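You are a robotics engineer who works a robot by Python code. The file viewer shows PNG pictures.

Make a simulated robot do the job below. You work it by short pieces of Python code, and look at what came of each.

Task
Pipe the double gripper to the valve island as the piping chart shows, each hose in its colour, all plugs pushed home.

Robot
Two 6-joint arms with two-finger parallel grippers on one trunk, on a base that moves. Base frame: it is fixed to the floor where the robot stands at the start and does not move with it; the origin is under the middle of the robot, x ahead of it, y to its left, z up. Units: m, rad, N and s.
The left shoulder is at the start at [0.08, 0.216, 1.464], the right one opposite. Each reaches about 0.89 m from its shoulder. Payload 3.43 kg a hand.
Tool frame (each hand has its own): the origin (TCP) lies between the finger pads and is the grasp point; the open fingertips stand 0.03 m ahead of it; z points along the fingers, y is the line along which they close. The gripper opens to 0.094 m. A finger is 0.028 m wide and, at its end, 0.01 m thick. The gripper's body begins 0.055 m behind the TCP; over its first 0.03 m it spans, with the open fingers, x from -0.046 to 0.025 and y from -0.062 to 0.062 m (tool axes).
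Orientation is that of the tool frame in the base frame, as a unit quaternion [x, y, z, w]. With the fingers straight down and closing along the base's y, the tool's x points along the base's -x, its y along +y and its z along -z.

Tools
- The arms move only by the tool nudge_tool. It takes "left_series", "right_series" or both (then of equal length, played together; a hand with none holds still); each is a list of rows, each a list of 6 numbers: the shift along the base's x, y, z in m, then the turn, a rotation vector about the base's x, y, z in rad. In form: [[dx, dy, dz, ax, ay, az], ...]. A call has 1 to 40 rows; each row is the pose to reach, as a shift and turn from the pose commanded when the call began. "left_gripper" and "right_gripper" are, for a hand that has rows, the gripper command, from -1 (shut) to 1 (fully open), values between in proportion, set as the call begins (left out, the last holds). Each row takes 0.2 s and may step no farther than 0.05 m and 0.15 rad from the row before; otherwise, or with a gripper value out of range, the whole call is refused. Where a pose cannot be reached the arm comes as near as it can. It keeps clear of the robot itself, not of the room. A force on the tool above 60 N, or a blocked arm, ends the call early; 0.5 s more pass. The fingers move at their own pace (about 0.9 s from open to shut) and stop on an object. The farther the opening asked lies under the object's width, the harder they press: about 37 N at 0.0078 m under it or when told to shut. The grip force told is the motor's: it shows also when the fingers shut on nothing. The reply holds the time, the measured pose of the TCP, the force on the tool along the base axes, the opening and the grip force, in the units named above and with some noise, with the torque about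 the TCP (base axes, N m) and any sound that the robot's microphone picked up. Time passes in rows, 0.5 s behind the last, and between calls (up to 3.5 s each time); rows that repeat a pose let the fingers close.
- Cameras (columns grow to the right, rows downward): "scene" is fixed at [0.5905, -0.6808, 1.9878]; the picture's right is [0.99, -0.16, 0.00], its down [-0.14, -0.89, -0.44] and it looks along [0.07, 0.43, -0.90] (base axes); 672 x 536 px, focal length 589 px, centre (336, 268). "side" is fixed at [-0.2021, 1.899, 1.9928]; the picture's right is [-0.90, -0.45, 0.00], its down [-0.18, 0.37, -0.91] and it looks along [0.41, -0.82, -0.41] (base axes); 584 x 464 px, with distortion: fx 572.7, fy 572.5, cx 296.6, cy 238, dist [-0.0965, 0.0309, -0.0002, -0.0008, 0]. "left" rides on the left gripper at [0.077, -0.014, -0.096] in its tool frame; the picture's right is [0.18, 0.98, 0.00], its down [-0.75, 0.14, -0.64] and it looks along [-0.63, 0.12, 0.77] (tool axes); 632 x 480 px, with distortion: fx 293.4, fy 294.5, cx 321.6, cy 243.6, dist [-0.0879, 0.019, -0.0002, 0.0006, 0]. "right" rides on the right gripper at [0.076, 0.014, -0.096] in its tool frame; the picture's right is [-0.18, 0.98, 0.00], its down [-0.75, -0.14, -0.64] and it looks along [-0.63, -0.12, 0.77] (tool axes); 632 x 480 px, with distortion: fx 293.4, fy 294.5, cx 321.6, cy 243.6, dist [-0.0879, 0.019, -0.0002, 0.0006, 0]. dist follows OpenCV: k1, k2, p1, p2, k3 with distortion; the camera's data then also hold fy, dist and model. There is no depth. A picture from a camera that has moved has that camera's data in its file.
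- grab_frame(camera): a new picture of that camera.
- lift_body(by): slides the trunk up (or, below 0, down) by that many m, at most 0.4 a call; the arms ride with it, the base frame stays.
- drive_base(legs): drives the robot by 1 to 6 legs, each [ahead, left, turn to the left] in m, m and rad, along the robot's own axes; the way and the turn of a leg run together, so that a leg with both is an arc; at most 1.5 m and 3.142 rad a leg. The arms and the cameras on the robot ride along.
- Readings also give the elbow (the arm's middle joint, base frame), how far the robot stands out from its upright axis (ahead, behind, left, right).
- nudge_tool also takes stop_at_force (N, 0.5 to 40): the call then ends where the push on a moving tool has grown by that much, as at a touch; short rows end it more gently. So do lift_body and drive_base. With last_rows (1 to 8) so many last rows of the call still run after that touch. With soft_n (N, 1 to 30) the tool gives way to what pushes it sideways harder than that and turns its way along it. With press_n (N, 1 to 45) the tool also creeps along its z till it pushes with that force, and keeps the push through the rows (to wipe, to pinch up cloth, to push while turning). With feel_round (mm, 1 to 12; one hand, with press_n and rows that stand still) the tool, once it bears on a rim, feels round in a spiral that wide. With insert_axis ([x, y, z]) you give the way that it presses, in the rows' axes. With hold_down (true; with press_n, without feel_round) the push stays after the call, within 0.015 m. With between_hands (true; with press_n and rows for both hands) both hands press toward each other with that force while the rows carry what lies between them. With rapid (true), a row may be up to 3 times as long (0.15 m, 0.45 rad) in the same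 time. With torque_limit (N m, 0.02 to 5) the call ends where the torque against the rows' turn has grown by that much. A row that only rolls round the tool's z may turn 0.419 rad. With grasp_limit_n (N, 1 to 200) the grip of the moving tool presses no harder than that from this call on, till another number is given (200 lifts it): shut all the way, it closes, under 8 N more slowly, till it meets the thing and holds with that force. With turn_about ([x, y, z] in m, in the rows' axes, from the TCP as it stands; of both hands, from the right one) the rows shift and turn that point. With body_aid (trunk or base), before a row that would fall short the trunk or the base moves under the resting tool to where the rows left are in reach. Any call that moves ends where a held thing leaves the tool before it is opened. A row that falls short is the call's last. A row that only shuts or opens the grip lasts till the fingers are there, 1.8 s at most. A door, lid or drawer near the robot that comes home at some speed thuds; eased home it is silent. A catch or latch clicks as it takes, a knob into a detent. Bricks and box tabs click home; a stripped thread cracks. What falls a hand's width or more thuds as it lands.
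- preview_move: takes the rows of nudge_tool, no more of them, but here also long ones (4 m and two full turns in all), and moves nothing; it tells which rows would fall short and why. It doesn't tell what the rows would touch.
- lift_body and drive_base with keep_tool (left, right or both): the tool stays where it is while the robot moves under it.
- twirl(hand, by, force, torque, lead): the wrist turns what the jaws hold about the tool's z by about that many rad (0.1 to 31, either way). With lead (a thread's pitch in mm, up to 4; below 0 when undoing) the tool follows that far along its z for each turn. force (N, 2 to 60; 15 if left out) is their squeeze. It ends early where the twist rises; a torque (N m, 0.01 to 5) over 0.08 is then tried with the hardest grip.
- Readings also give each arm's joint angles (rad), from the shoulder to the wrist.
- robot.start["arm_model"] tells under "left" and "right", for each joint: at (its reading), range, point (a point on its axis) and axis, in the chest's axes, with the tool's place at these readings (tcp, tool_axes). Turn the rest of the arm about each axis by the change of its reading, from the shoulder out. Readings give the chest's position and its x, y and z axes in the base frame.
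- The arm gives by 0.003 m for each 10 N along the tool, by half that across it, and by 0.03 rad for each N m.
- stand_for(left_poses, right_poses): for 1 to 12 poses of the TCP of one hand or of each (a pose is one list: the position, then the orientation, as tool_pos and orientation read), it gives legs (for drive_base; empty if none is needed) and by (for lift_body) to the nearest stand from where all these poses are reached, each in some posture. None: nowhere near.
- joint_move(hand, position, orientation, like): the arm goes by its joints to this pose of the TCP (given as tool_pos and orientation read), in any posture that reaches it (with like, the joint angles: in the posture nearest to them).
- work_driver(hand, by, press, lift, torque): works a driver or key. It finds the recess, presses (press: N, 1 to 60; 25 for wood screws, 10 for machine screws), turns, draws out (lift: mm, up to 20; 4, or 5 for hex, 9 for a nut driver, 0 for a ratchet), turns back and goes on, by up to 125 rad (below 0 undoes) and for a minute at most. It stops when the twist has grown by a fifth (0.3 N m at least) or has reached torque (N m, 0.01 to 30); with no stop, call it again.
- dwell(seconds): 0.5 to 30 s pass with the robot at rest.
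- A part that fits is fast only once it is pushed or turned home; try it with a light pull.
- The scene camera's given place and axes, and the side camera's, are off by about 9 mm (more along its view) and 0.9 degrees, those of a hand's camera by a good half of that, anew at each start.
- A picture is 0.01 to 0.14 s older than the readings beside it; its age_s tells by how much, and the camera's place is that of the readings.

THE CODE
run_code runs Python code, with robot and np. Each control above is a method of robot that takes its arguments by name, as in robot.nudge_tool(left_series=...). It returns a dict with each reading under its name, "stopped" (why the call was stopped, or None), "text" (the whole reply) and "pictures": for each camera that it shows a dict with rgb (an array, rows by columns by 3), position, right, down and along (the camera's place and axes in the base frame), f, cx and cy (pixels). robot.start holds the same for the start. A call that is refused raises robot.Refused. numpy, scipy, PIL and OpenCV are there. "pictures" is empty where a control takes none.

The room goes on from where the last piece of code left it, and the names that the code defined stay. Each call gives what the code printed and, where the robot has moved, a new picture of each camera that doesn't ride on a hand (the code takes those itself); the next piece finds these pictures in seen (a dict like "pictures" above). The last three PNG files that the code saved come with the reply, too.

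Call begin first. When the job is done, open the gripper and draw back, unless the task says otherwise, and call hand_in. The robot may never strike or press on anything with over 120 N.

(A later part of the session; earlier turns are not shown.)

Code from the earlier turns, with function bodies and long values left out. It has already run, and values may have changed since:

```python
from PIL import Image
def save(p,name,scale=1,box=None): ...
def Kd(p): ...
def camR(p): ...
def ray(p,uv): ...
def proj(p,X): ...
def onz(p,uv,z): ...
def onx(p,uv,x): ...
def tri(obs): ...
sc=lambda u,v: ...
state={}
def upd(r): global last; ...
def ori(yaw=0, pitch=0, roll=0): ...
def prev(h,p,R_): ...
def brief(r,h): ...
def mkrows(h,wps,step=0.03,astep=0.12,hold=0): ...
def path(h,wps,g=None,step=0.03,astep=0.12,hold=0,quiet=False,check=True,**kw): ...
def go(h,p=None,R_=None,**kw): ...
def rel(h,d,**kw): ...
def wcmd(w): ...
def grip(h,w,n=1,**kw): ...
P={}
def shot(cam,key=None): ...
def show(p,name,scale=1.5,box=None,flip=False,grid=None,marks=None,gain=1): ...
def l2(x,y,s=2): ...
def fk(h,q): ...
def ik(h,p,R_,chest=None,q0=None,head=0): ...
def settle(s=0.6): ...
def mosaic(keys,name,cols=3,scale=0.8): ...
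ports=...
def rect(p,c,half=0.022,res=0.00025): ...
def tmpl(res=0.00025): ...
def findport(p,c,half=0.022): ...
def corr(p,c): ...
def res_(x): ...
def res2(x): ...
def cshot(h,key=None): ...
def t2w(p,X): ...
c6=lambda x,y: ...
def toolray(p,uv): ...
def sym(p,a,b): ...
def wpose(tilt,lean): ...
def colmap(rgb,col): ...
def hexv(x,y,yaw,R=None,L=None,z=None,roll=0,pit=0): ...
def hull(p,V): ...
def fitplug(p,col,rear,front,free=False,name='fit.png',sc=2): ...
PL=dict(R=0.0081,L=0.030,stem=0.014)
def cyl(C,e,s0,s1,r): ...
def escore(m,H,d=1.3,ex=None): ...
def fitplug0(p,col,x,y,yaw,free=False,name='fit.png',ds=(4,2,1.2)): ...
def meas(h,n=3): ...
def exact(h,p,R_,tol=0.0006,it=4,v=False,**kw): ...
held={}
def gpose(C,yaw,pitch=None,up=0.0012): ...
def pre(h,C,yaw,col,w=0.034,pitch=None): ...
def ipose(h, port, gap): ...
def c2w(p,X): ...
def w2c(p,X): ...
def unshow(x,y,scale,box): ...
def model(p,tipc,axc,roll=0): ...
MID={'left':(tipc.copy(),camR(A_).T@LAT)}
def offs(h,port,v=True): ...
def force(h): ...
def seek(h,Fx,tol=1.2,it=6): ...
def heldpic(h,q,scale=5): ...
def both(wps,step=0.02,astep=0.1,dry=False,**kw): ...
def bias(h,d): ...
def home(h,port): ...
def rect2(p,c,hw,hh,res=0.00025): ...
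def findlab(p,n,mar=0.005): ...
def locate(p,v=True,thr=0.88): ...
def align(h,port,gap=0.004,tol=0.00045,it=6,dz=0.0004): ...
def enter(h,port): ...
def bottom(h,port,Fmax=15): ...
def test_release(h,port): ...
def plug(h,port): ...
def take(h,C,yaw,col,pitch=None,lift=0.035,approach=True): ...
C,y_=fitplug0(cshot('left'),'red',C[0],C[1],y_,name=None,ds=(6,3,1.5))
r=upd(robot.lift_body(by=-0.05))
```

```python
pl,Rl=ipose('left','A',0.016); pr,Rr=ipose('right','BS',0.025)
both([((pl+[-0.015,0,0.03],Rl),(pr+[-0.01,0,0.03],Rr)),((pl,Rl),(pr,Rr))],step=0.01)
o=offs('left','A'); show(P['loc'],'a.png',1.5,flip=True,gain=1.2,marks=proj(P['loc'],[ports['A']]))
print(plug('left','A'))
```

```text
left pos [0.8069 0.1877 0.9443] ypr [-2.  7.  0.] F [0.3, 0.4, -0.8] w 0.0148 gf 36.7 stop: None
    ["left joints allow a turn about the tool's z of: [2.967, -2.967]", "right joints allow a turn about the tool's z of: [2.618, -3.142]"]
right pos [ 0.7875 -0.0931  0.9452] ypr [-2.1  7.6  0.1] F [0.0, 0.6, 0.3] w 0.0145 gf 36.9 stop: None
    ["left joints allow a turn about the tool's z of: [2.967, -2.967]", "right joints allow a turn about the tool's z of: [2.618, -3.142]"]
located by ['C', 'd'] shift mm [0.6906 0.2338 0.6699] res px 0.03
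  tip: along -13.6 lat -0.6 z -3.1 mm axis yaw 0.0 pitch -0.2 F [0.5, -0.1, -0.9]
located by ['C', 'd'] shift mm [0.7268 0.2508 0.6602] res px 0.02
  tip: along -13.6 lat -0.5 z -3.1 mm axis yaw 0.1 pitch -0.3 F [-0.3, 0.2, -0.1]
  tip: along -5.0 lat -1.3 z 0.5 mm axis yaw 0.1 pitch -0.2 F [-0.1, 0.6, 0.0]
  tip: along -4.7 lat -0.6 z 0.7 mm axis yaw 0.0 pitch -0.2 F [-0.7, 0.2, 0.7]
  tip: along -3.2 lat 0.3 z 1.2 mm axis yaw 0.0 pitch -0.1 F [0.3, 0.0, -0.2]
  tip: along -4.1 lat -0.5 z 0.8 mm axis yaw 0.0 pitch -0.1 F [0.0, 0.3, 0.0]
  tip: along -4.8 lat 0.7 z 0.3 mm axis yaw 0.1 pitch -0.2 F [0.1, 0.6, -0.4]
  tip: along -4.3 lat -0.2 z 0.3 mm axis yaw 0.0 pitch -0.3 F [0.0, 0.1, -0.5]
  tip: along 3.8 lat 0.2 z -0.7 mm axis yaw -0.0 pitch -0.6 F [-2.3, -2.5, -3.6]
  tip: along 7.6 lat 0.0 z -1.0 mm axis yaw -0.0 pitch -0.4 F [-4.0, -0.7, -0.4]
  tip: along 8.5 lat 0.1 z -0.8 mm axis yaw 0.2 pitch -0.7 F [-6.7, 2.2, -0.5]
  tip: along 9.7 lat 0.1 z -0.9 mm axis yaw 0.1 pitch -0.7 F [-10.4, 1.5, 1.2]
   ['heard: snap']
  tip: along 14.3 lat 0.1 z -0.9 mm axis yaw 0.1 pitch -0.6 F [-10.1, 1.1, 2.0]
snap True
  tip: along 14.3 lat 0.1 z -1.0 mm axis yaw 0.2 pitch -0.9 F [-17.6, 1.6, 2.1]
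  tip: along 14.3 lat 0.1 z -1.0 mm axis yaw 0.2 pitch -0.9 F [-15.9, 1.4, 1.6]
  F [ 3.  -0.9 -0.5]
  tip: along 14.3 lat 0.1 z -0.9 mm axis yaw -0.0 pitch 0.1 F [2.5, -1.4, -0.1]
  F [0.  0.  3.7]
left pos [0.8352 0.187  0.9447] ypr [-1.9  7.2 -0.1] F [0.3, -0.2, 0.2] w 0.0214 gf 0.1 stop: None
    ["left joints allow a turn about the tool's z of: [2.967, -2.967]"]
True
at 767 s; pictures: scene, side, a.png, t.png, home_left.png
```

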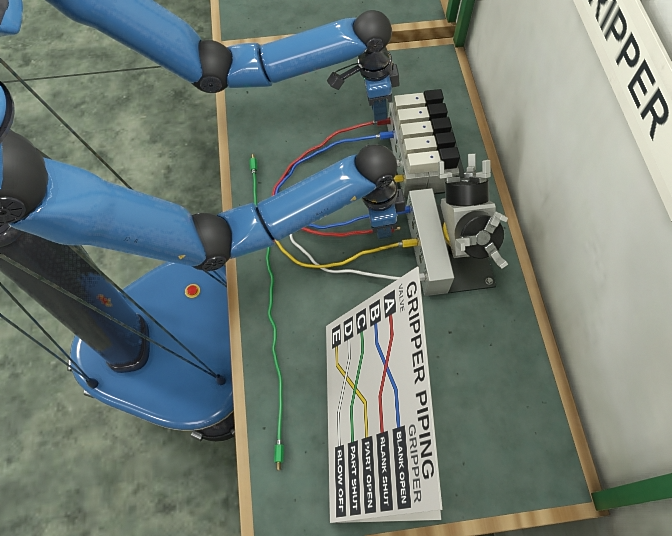

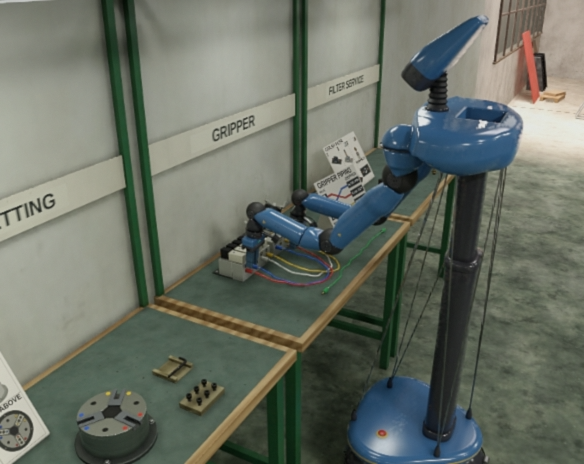

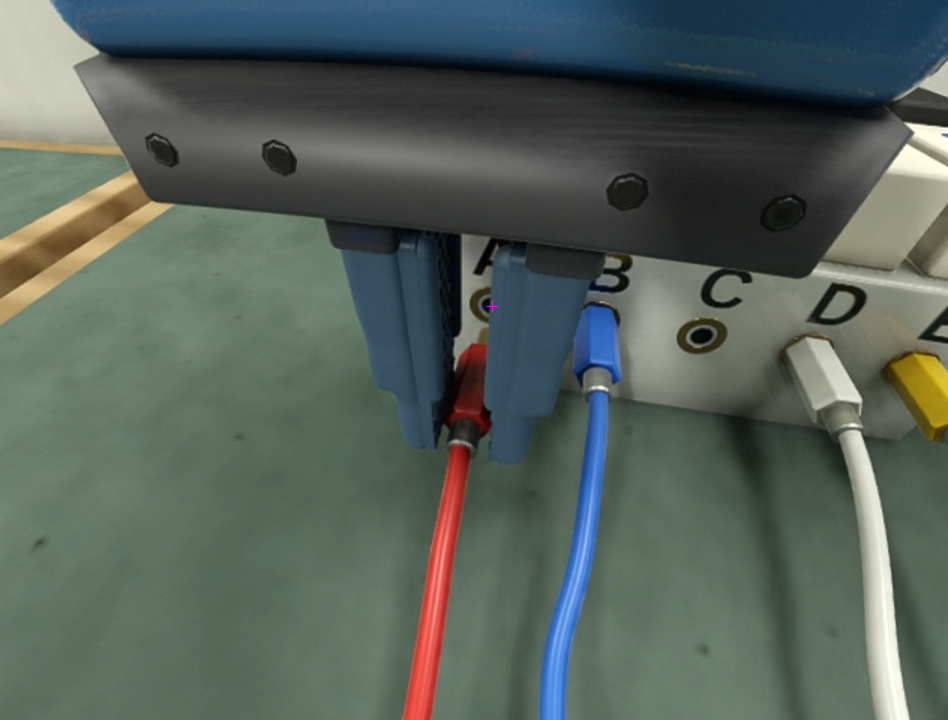

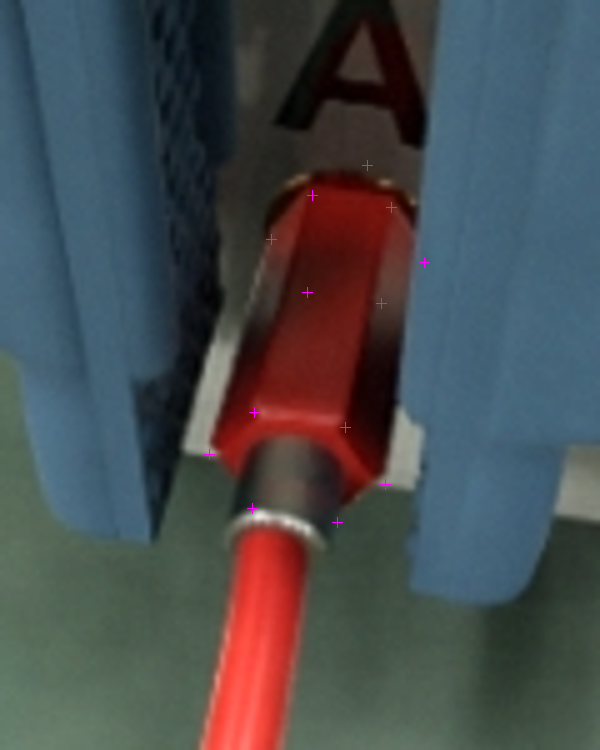

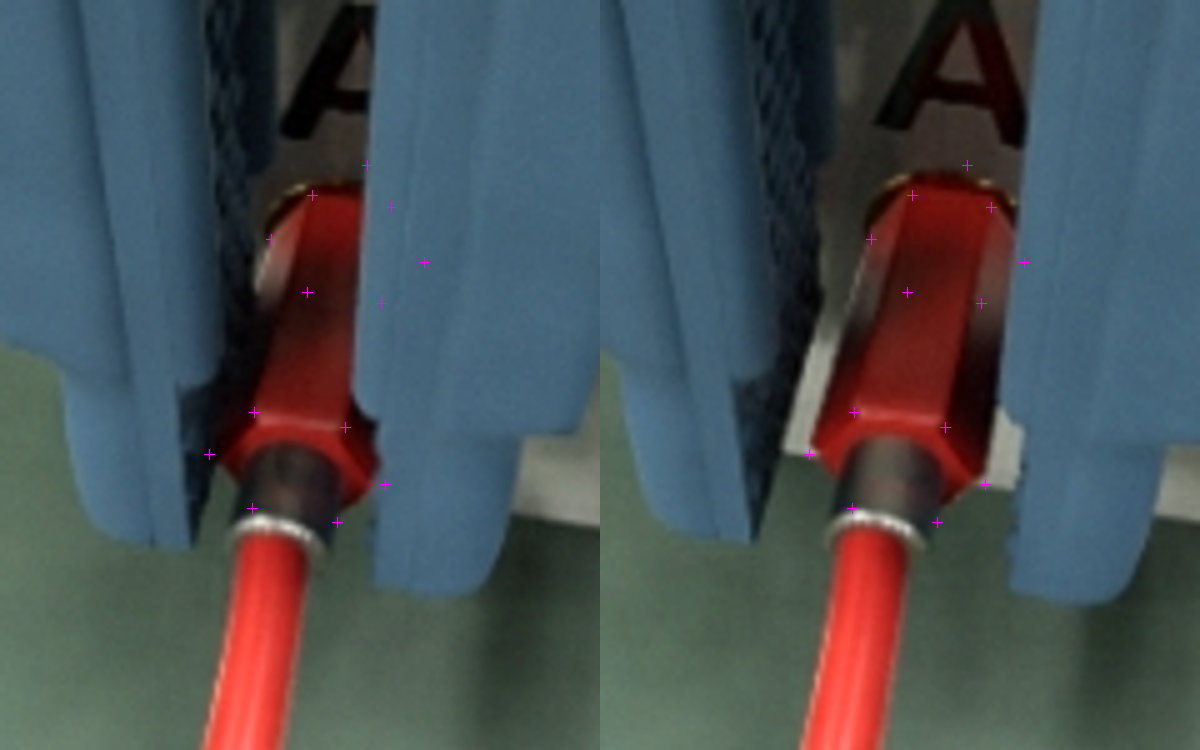

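```python
path('left',[([0.80,0.19,1.0],ori(0,10)),([0.70,0.25,1.0],ori(45,12))],quiet=True)
o=offs('right','BS'); show(P['loc'],'a.png',1.5,flip=True,gain=1.6,marks=proj(P['loc'],[ports['BS']]))
print(plug('right','BS'))
```

```text
located by ['e', 'PS'] shift mm [ 0.0256  0.4129 -0.6906] res px 0.00
  tip: along -28.0 lat -1.7 z -0.8 mm axis yaw -0.1 pitch 0.3 F [-0.1, 0.4, -0.8]
located by ['e', 'PS'] shift mm [ 0.0316  0.4566 -0.7031] res px 0.01
  tip: along -28.1 lat -1.7 z -0.7 mm axis yaw -0.1 pitch 0.3 F [0.0, 0.3, 0.1]
  tip: along -4.0 lat 0.6 z 0.2 mm axis yaw -0.1 pitch 0.2 F [-0.7, 0.1, -0.6]
  tip: along -4.9 lat 0.8 z 0.7 mm axis yaw -0.2 pitch 0.2 F [0.2, -0.4, 0.4]
  tip: along -4.1 lat 0.2 z 0.5 mm axis yaw -0.2 pitch 0.1 F [-0.5, 0.0, -0.9]
  tip: along 3.4 lat -0.1 z 0.5 mm axis yaw -0.4 pitch -0.1 F [-3.3, 2.2, 0.8]
  tip: along 6.9 lat -0.1 z 0.5 mm axis yaw -0.5 pitch -0.1 F [-3.8, 0.8, 1.1]
  tip: along 8.1 lat -0.1 z 0.5 mm axis yaw -0.4 pitch -0.4 F [-8.6, 1.1, 1.4]
  tip: along 9.0 lat -0.0 z 0.5 mm axis yaw -0.5 pitch -0.6 F [-11.1, 1.3, 1.5]
   ['heard: snap']
  tip: along 13.2 lat -0.0 z 0.5 mm axis yaw -0.6 pitch -0.4 F [-9.7, 0.0, 3.7]
snap True
  tip: along 13.2 lat -0.0 z 0.4 mm axis yaw -0.5 pitch -0.8 F [-15.8, 0.5, 2.0]
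  tip: along 13.3 lat -0.0 z 0.4 mm axis yaw -0.5 pitch -0.8 F [-15.6, 0.5, 2.0]
  F [ 3.  -3.  -1.6]
  tip: along 13.2 lat -0.0 z 0.5 mm axis yaw -0.7 pitch 0.2 F [3.4, -2.1, -2.0]
  F [ 0.2 -2.4  0.2]
right pos [ 0.8269 -0.0917  0.9467] ypr [-1.9  7.5 -0.4] F [-0.4, -1.2, -0.6] w 0.0217 gf 0.1 stop: None
    ["right joints allow a turn about the tool's z of: [2.618, -3.142]"]
True
at 802 s; pictures: scene, side, a.png, t.png, home_right.png
```

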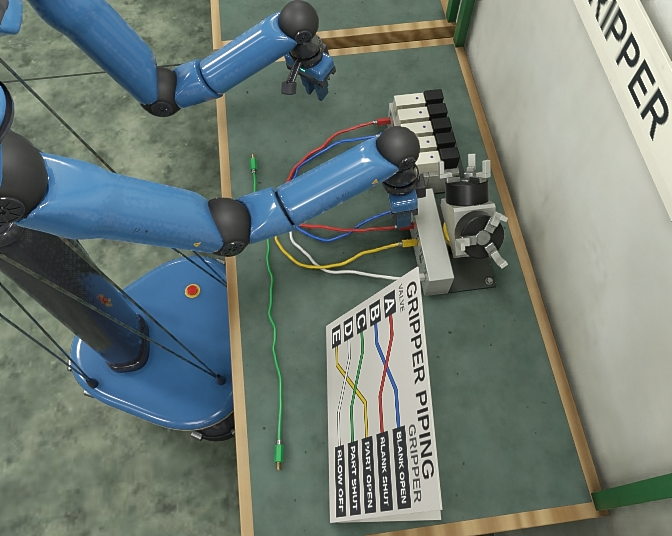

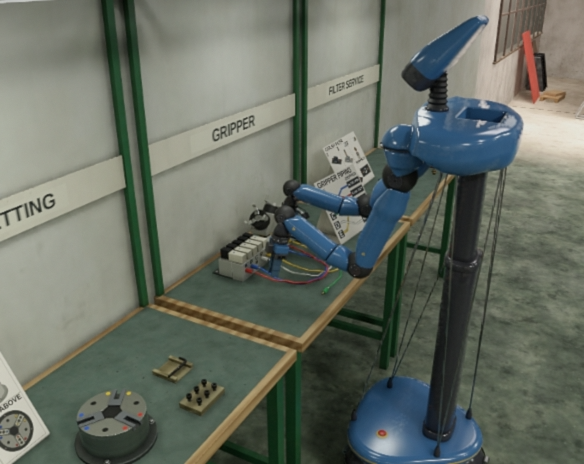

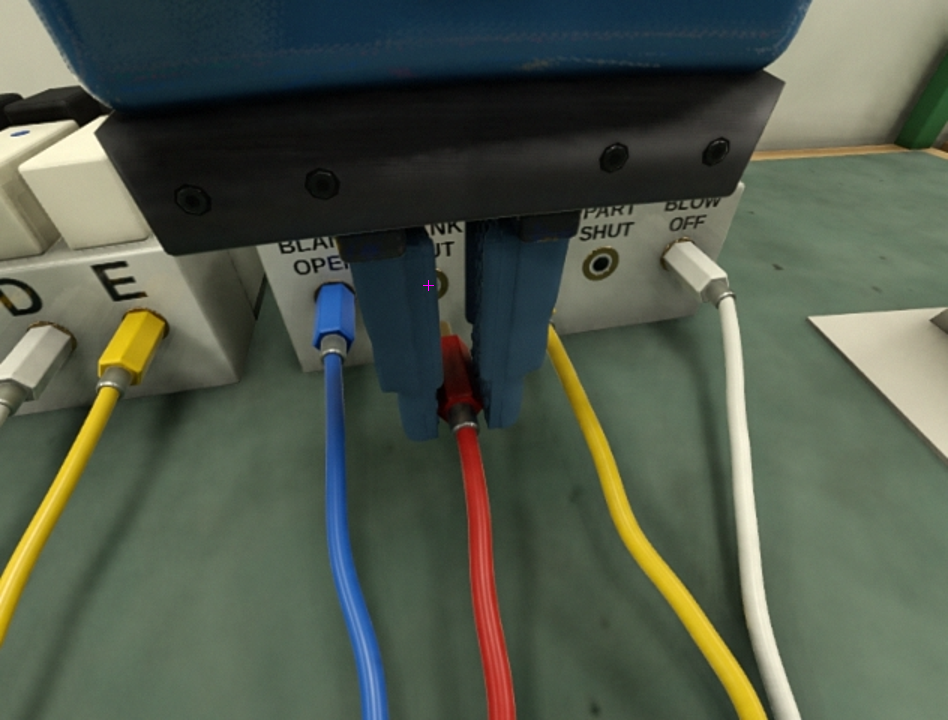

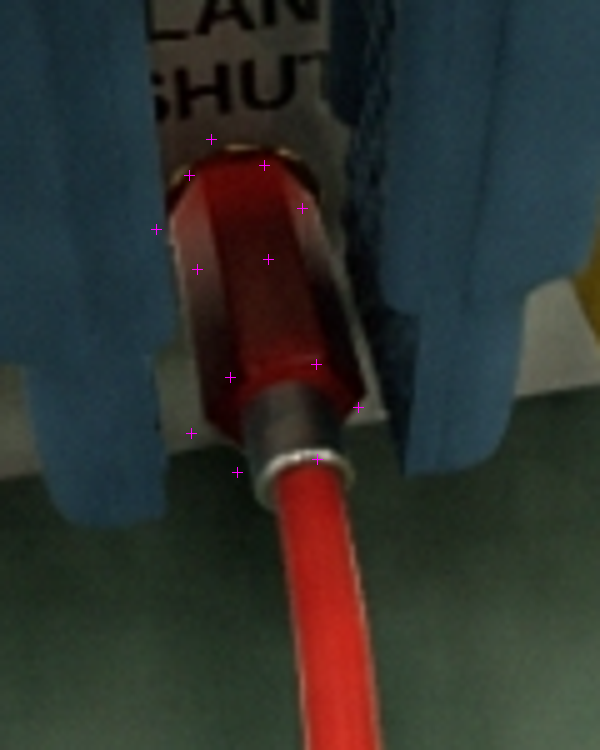

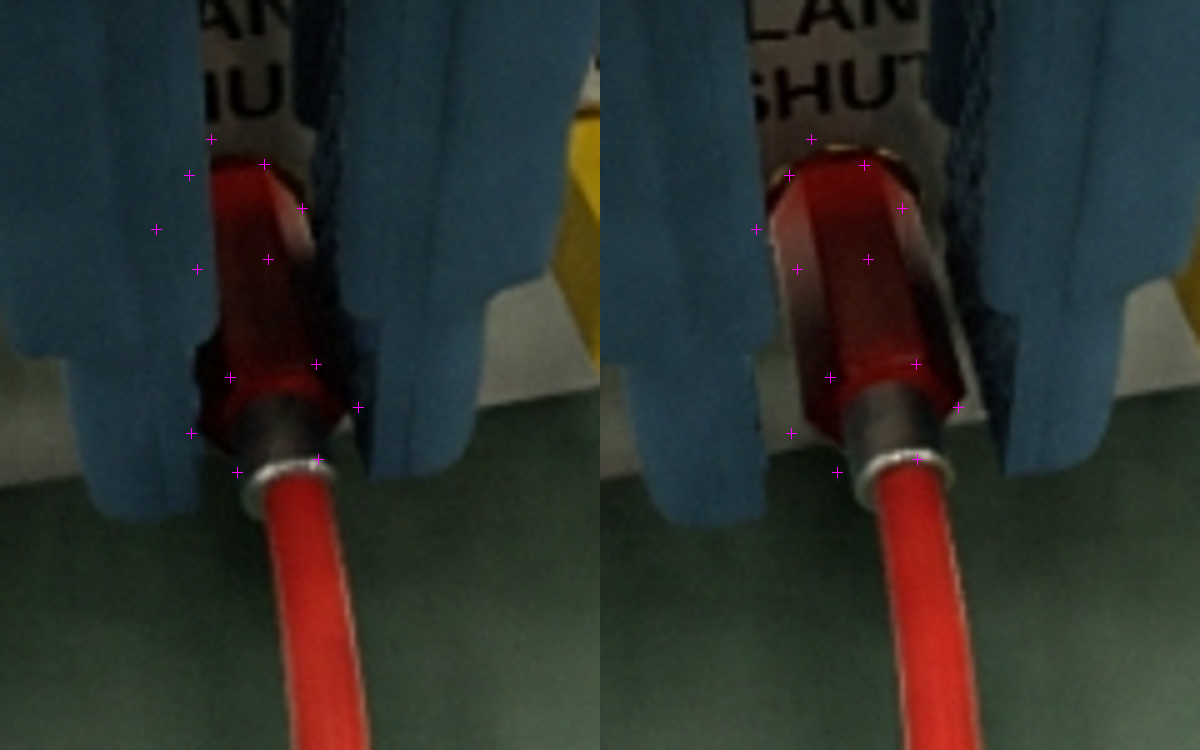

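```python
path('right',[([0.80,-0.095,1.01],ori(0,10)),([0.66,-0.17,1.03],ori(0,15))],quiet=True)
r=upd(robot.lift_body(by=0.05)); r=upd(robot.drive_base(legs=[[-0.08,0,0]])); print(r['stopped'],r['robot x, y, heading']); settle()
path('right',[([0.49,-0.27,1.02],ori(-35,12)),([0.515,-0.47,0.97],ori(-90,10))],g=wcmd(0.05),quiet=True)
path('left',[([0.535,0.115,0.965],ori(86,10))],g=wcmd(0.05),quiet=True)
settle(); cshot('left','a'); cshot('right','b'); show(P['a'],'a.png',2,flip=True); show(P['b'],'b.png',2,flip=True,gain=1.5)
```

```text
None [0.1021, 0.0015, 0.003]
at 815 s; pictures: scene, side, a.png, b.png
```

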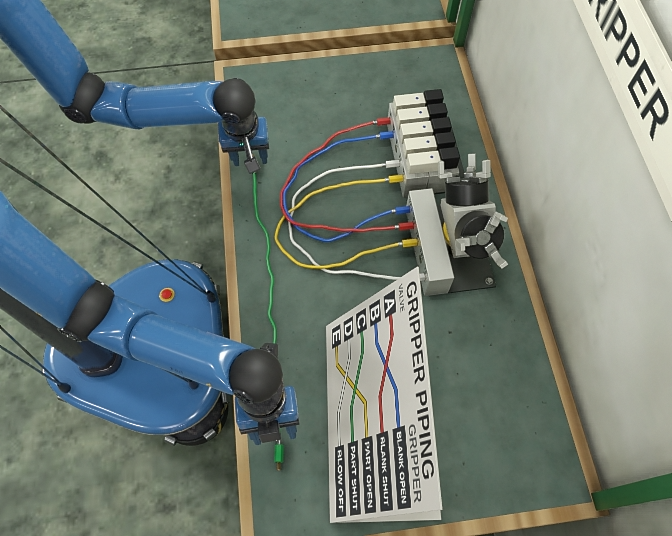

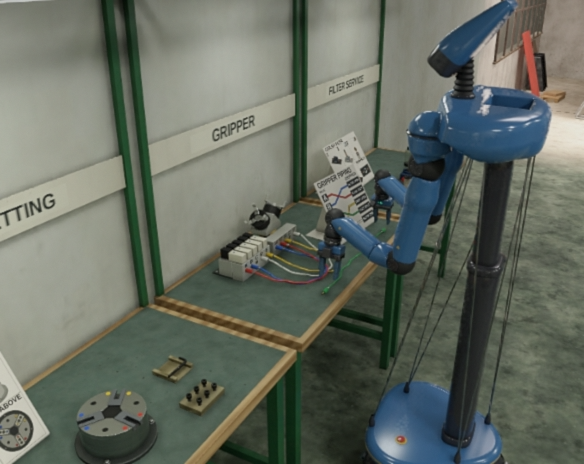

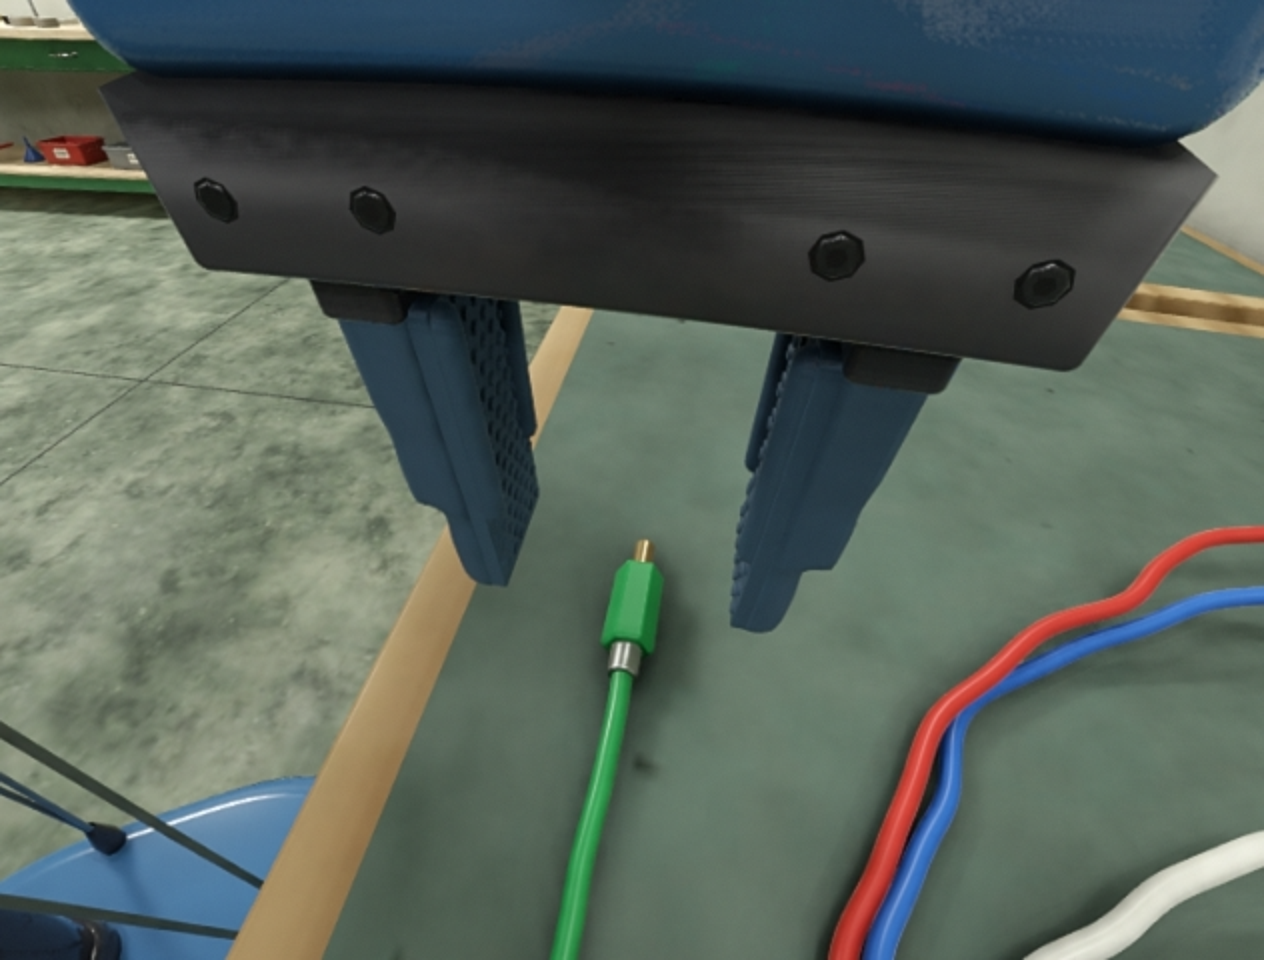

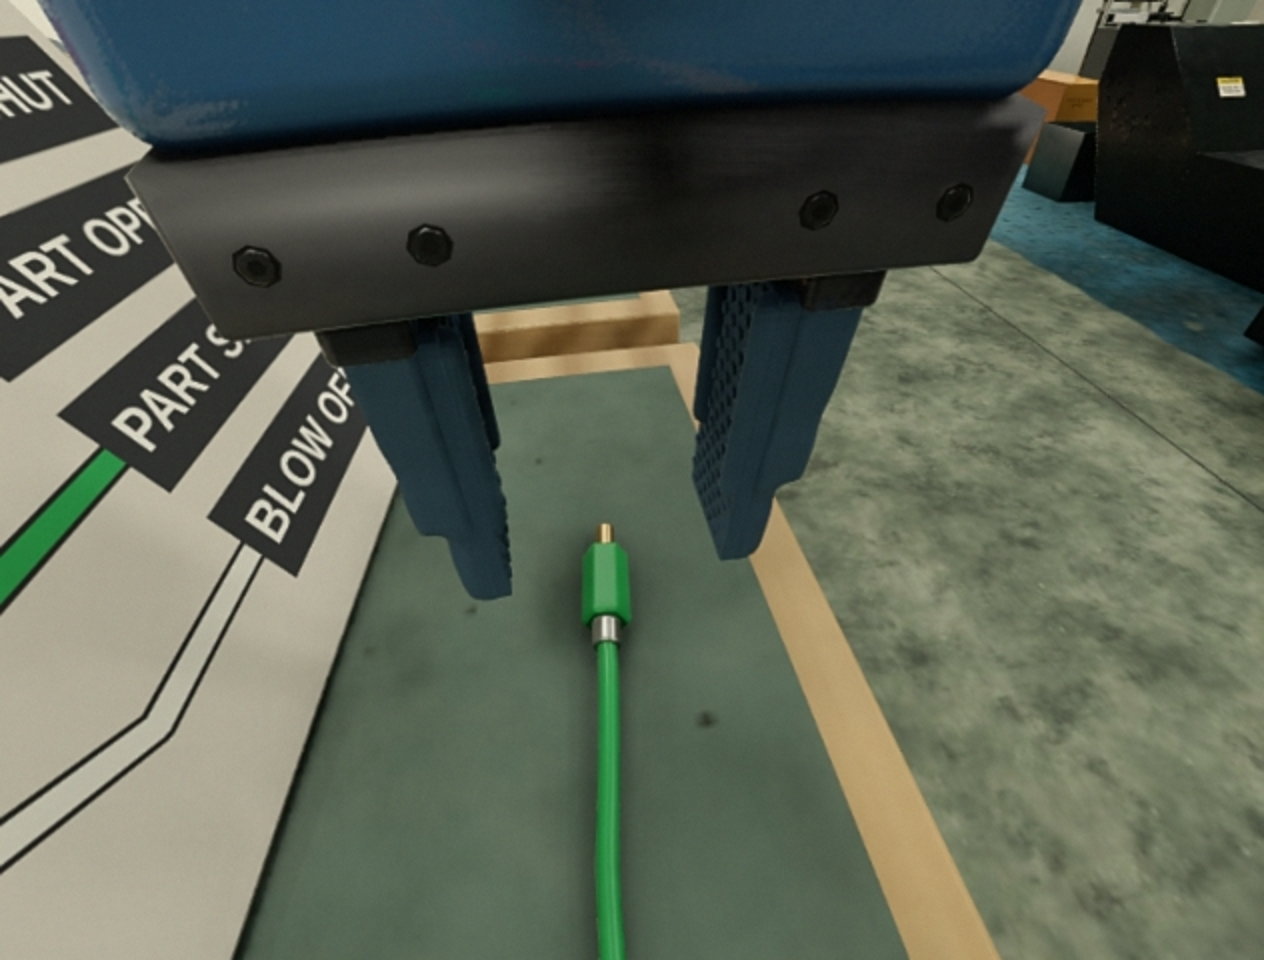

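```python
C,y_=fitplug(P['b'],'green',(606,615),(605,555),name=None)
C,y_=pre('right',C,y_,'green',w=0.032)
take('right',C,y_,'green',lift=0.025); rel('right',[0,0.012,0],quiet=True); bias('right',0.0007)
settle(); cshot('left','a')
C,y_=fitplug(P['a'],'green',(628,642),(640,575),name=None)
C,y_=pre('left',C,y_,'green',w=0.032)
take('left',C,y_,'green',lift=0.025)
Image.fromarray(np.vstack([np.array(Image.open('take_%s.png'%h)) for h in('left','right')])).save('a.png')
```

```text
green plug [ 0.5151 -0.4984  0.887 ] yaw -98.7 [] score 0.87
green plug [ 0.5145 -0.4975  0.887 ] yaw -98.5 [] score 0.80
right pos [ 0.5177 -0.4896  0.9128] ypr [-98.4   7.1  -0.1] F [0.5, -0.1, 1.4] w 0.0316 gf 0.0 stop: stopped in row 3 (right hand): the force on the tool changed by as much as was asked; the commanded pose now lies on the row's line, as far along as the tool got
    ["right joints allow a turn about the tool's z of: [1.92, -4.014]", "stopped in row 3 (right hand): the force on the tool changed by as much as was asked; the commanded pose now lies on the row's line, as far along as the tool got"]
at grasp err [ 1.2103 -0.0725 -0.6826] F [-0.4, 0.2, -0.2]
green plug [ 0.5147 -0.4986  0.887 ] yaw -98.3 [] score 0.75
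stand-out vs reference mm 0.5
centring shift mm -0.9, turn deg 0.1
tip in tool [-0.0355  0.      0.0296]
right pos [ 0.5173 -0.4886  0.9127] ypr [-98.4   7.2  -0.1] F [-0.5, -0.1, -0.3] w 0.0147 gf 37.1 stop: None
    ["right joints allow a turn about the tool's z of: [1.92, -4.014]"]
green plug [0.5349 0.1476 0.887 ] yaw 90.5 [] score 0.75
green plug [0.5338 0.1477 0.887 ] yaw 90.6 [] score 0.72
left pos [0.5352 0.1392 0.9119] ypr [90.6  7.   0.1] F [-0.6, 0.9, 0.8] w 0.0316 gf 0.0 stop: stopped in row 2 (left hand): the force on the tool changed by as much as was asked; the commanded pose now lies on the row's line, as far along as the tool got
    ["left joints allow a turn about the tool's z of: [4.712, -1.047]", "stopped in row 2 (left hand): the force on the tool changed by as much as was asked; the commanded pose now lies on the row's line, as far along as the tool got"]
at grasp err [ 0.4611  2.6732 -0.3826] F [-0.5, 0.1, 0.2]
green plug [0.5347 0.1463 0.887 ] yaw 90.0 [] score 0.65
stand-out vs reference mm -1.9
at grasp err [ 1.0611  1.3732 -1.4826] F [0.4, 0.5, -0.9]
green plug [0.5339 0.1469 0.887 ] yaw 89.6 [] score 0.68
stand-out vs reference mm -0.5
centring shift mm -0.2, turn deg -0.9
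tip in tool [-0.0323  0.      0.0283]
left pos [0.5345 0.1399 0.9116] ypr [90.6  7.   0.1] F [-0.6, -0.4, -0.1] w 0.0147 gf 37.1 stop: None
    ["left joints allow a turn about the tool's z of: [4.712, -1.047]"]
at 841 s; pictures: scene, side, t.png, take_left.png, a.png
```

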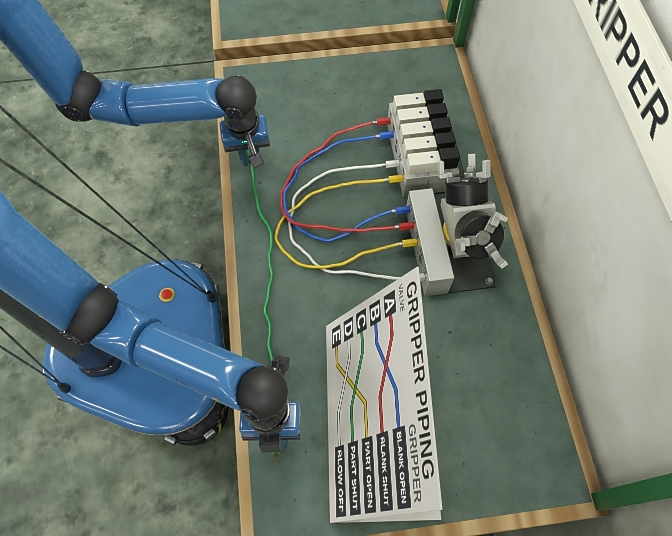

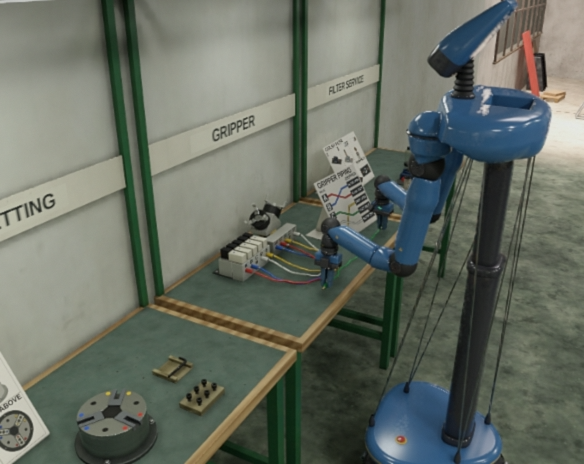

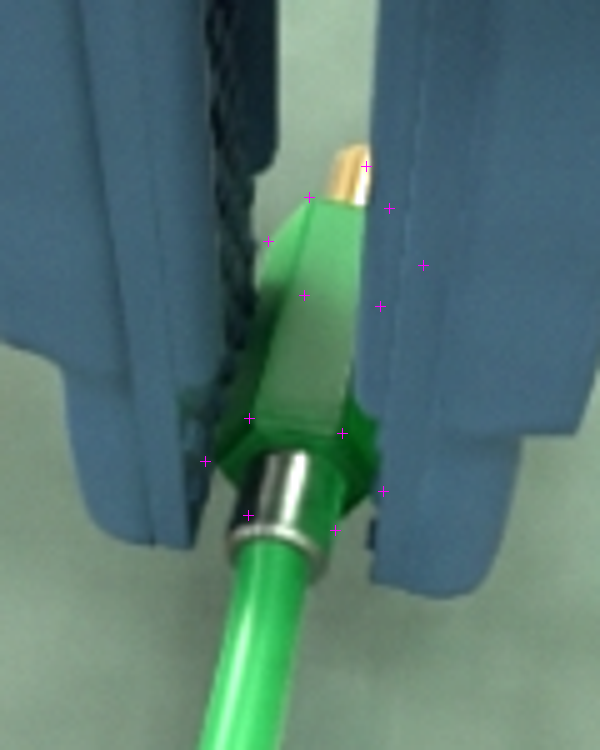

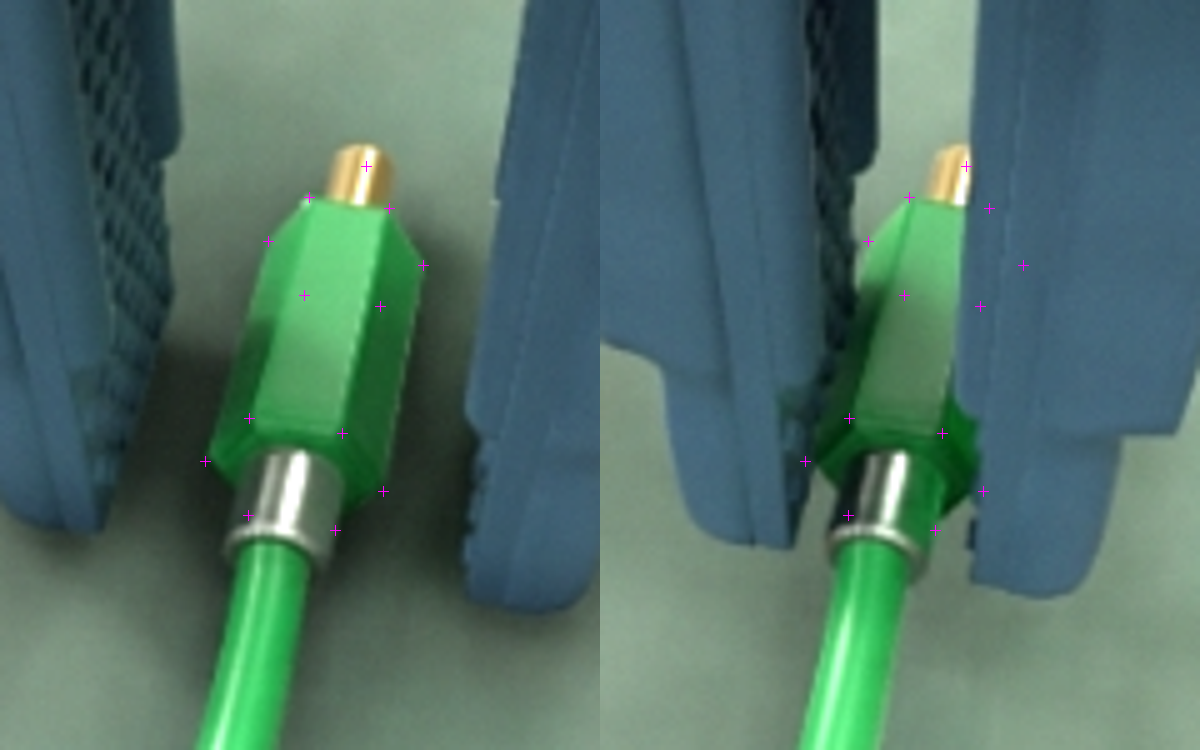

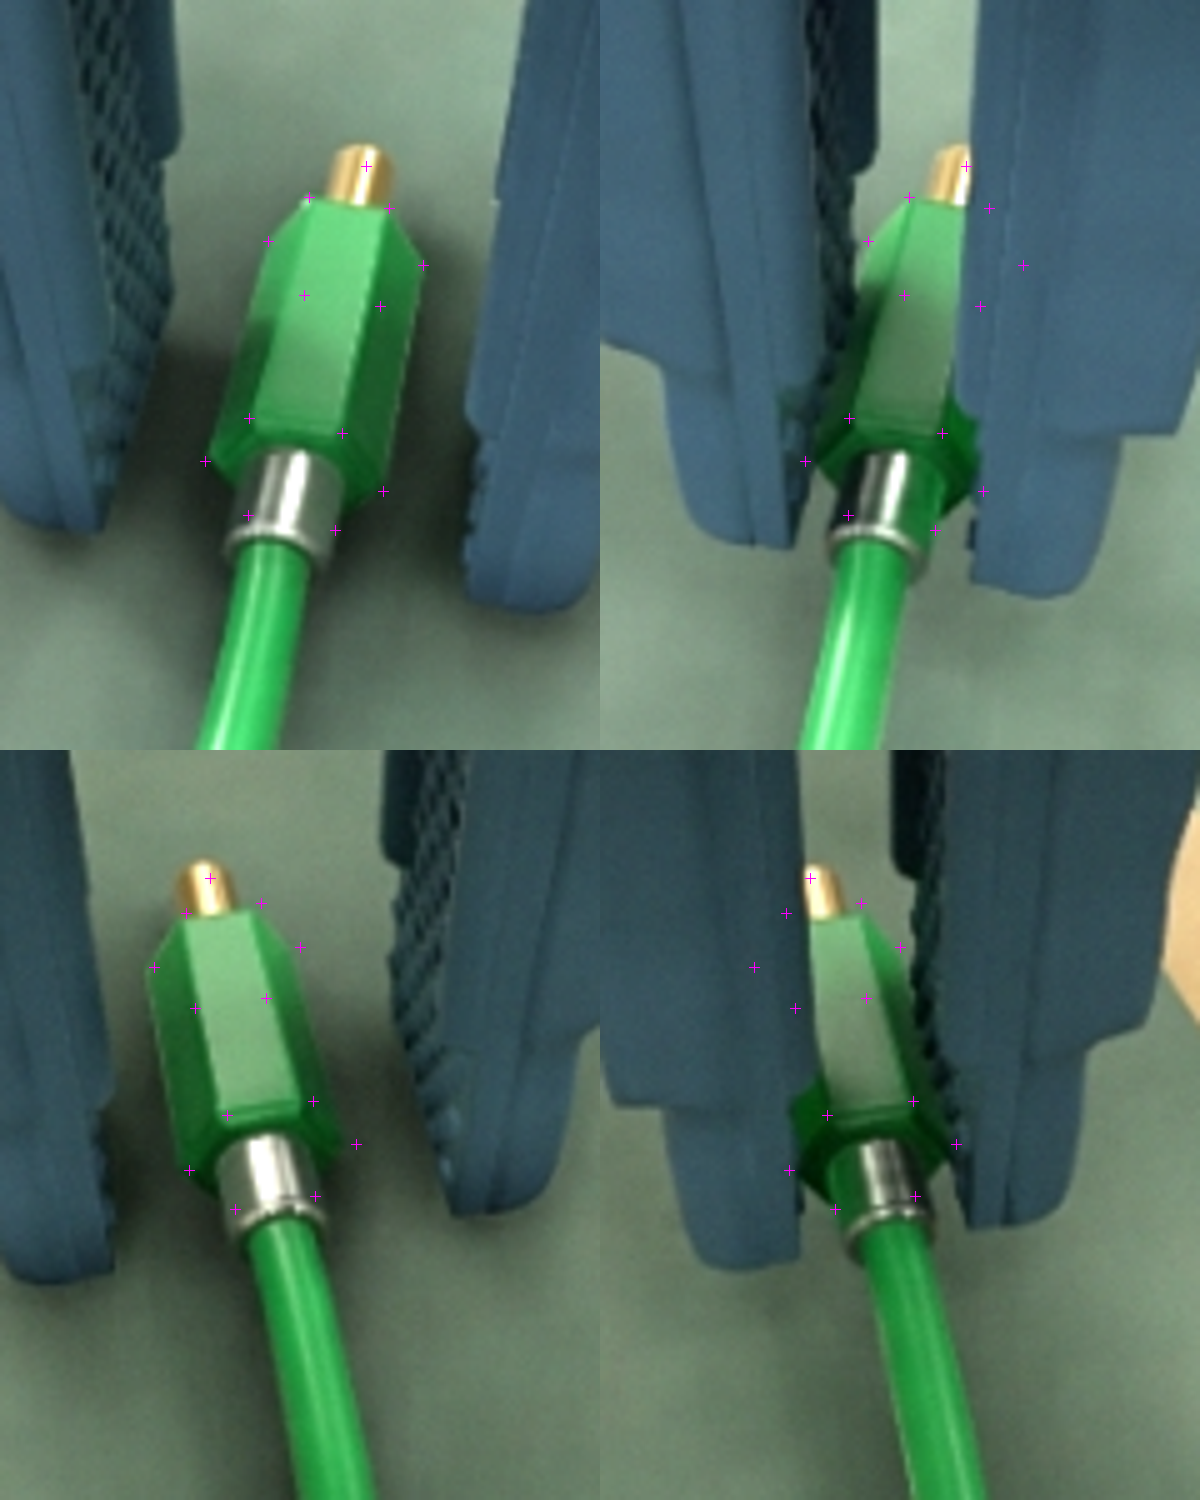

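```python
both([(([0.56,0.16,1.0],ori(50,15)),([0.51,-0.44,1.0],ori(-60,15))),(([0.61,0.17,1.12],ori(28,40)),([0.55,-0.33,1.12],ori(-28,38))),(([0.66,0.12,1.28],ori(3,62)),([0.66,-0.16,1.28],ori(0,62)))])
r=upd(robot.drive_base(legs=[[0.08,0,0]])); print(r['stopped'],r['robot x, y, heading']); r=upd(robot.lift_body(by=-0.05)); settle()
both([(([0.72,0.115,1.15],ori(0,47)),([0.71,-0.16,1.15],ori(0,47))),(([0.75,0.11,1.06],ori(0,25)),([0.74,-0.165,1.06],ori(0,25)))],step=0.012)
```

```text
left pos [0.6625 0.1229 1.2782] ypr [ 3.2 61.7 -0.4] F [-0.3, -0.7, -1.0] w 0.0148 gf 36.7 stop: None
    ["left joints allow a turn about the tool's z of: [3.142, -2.793]", "right joints allow a turn about the tool's z of: [2.793, -2.967]"]
right pos [ 0.6585 -0.1602  1.2814] ypr [-0.5 62.3  0.5] F [-0.4, 0.3, -0.1] w 0.0148 gf 36.9 stop: None
    ["left joints allow a turn about the tool's z of: [3.142, -2.793]", "right joints allow a turn about the tool's z of: [2.793, -2.967]"]
None [0.1777, 0.002, 0.005]
left pos [0.7495 0.1088 1.0584] ypr [ 0.2 25.2 -0.2] F [0.4, 0.3, -0.3] w 0.0147 gf 37.0 stop: None
    ["left joints allow a turn about the tool's z of: [3.142, -2.793]", "right joints allow a turn about the tool's z of: [2.793, -2.967]"]
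right pos [ 0.7407 -0.1655  1.0587] ypr [-0.1 25.1 -0.1] F [0.3, 0.2, -0.7] w 0.0147 gf 36.5 stop: None
    ["left joints allow a turn about the tool's z of: [3.142, -2.793]", "right joints allow a turn about the tool's z of: [2.793, -2.967]"]
at 856 s; pictures: scene, side
```

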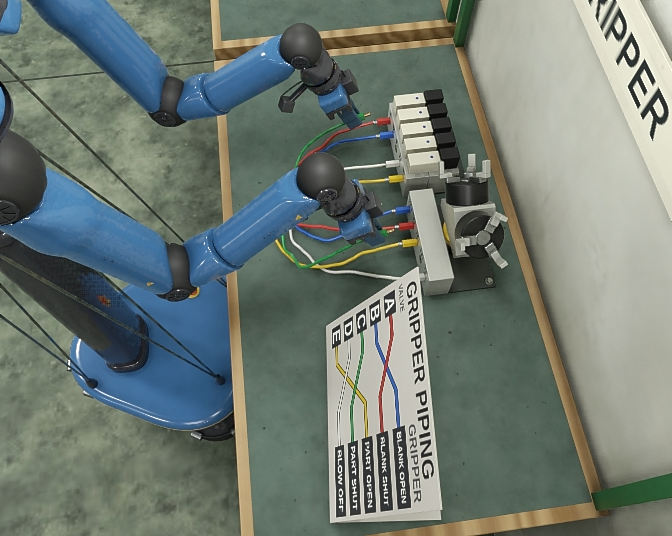

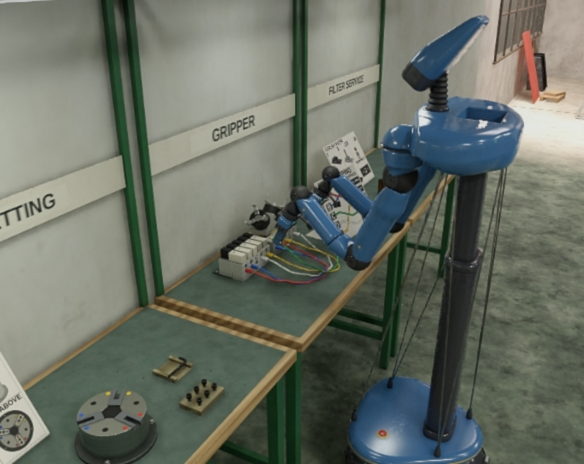

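```python
pl,Rl=ipose('left','C',0.012); pr,Rr=ipose('right','PS',0.02)
both([((pl+[-0.01,0,0.035],Rl),(pr+[-0.005,0,0.035],Rr)),((pl,Rl),(pr,Rr))],step=0.01)
o=offs('left','C'); show(P['loc'],'a.png',1.5,flip=True,gain=1.2,marks=proj(P['loc'],[ports['C']]))
o=offs('right','PS'); show(P['loc'],'b.png',1.5,flip=True,gain=1.6,marks=proj(P['loc'],[ports['PS']]))
```

```text
left pos [0.8128 0.1062 0.9479] ypr [-2.1  7.  -0.1] F [-0.6, 0.1, -0.1] w 0.0147 gf 37.0 stop: None
    ["left joints allow a turn about the tool's z of: [3.142, -2.793]", "right joints allow a turn about the tool's z of: [2.793, -3.142]"]
right pos [ 0.7892 -0.1712  0.9462] ypr [-1.7  7.   0.2] F [-0.4, -0.3, -0.6] w 0.0147 gf 36.6 stop: None
    ["left joints allow a turn about the tool's z of: [3.142, -2.793]", "right joints allow a turn about the tool's z of: [2.793, -3.142]"]
located by ['a', 'e'] shift mm [ 0.9922 -0.1348  0.2663] res px 0.08
  tip: along -8.1 lat -0.9 z 1.0 mm axis yaw -0.1 pitch 0.0 F [-0.7, 0.8, -0.6]
located by ['bo'] shift mm [-0.6291 -0.0234 -1.115 ] res px 0.02
  tip: along -22.1 lat -1.2 z 1.0 mm axis yaw 0.2 pitch -0.1 F [-0.5, 0.4, -0.5]
at 861 s; pictures: scene, side, a.png, b.png
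```

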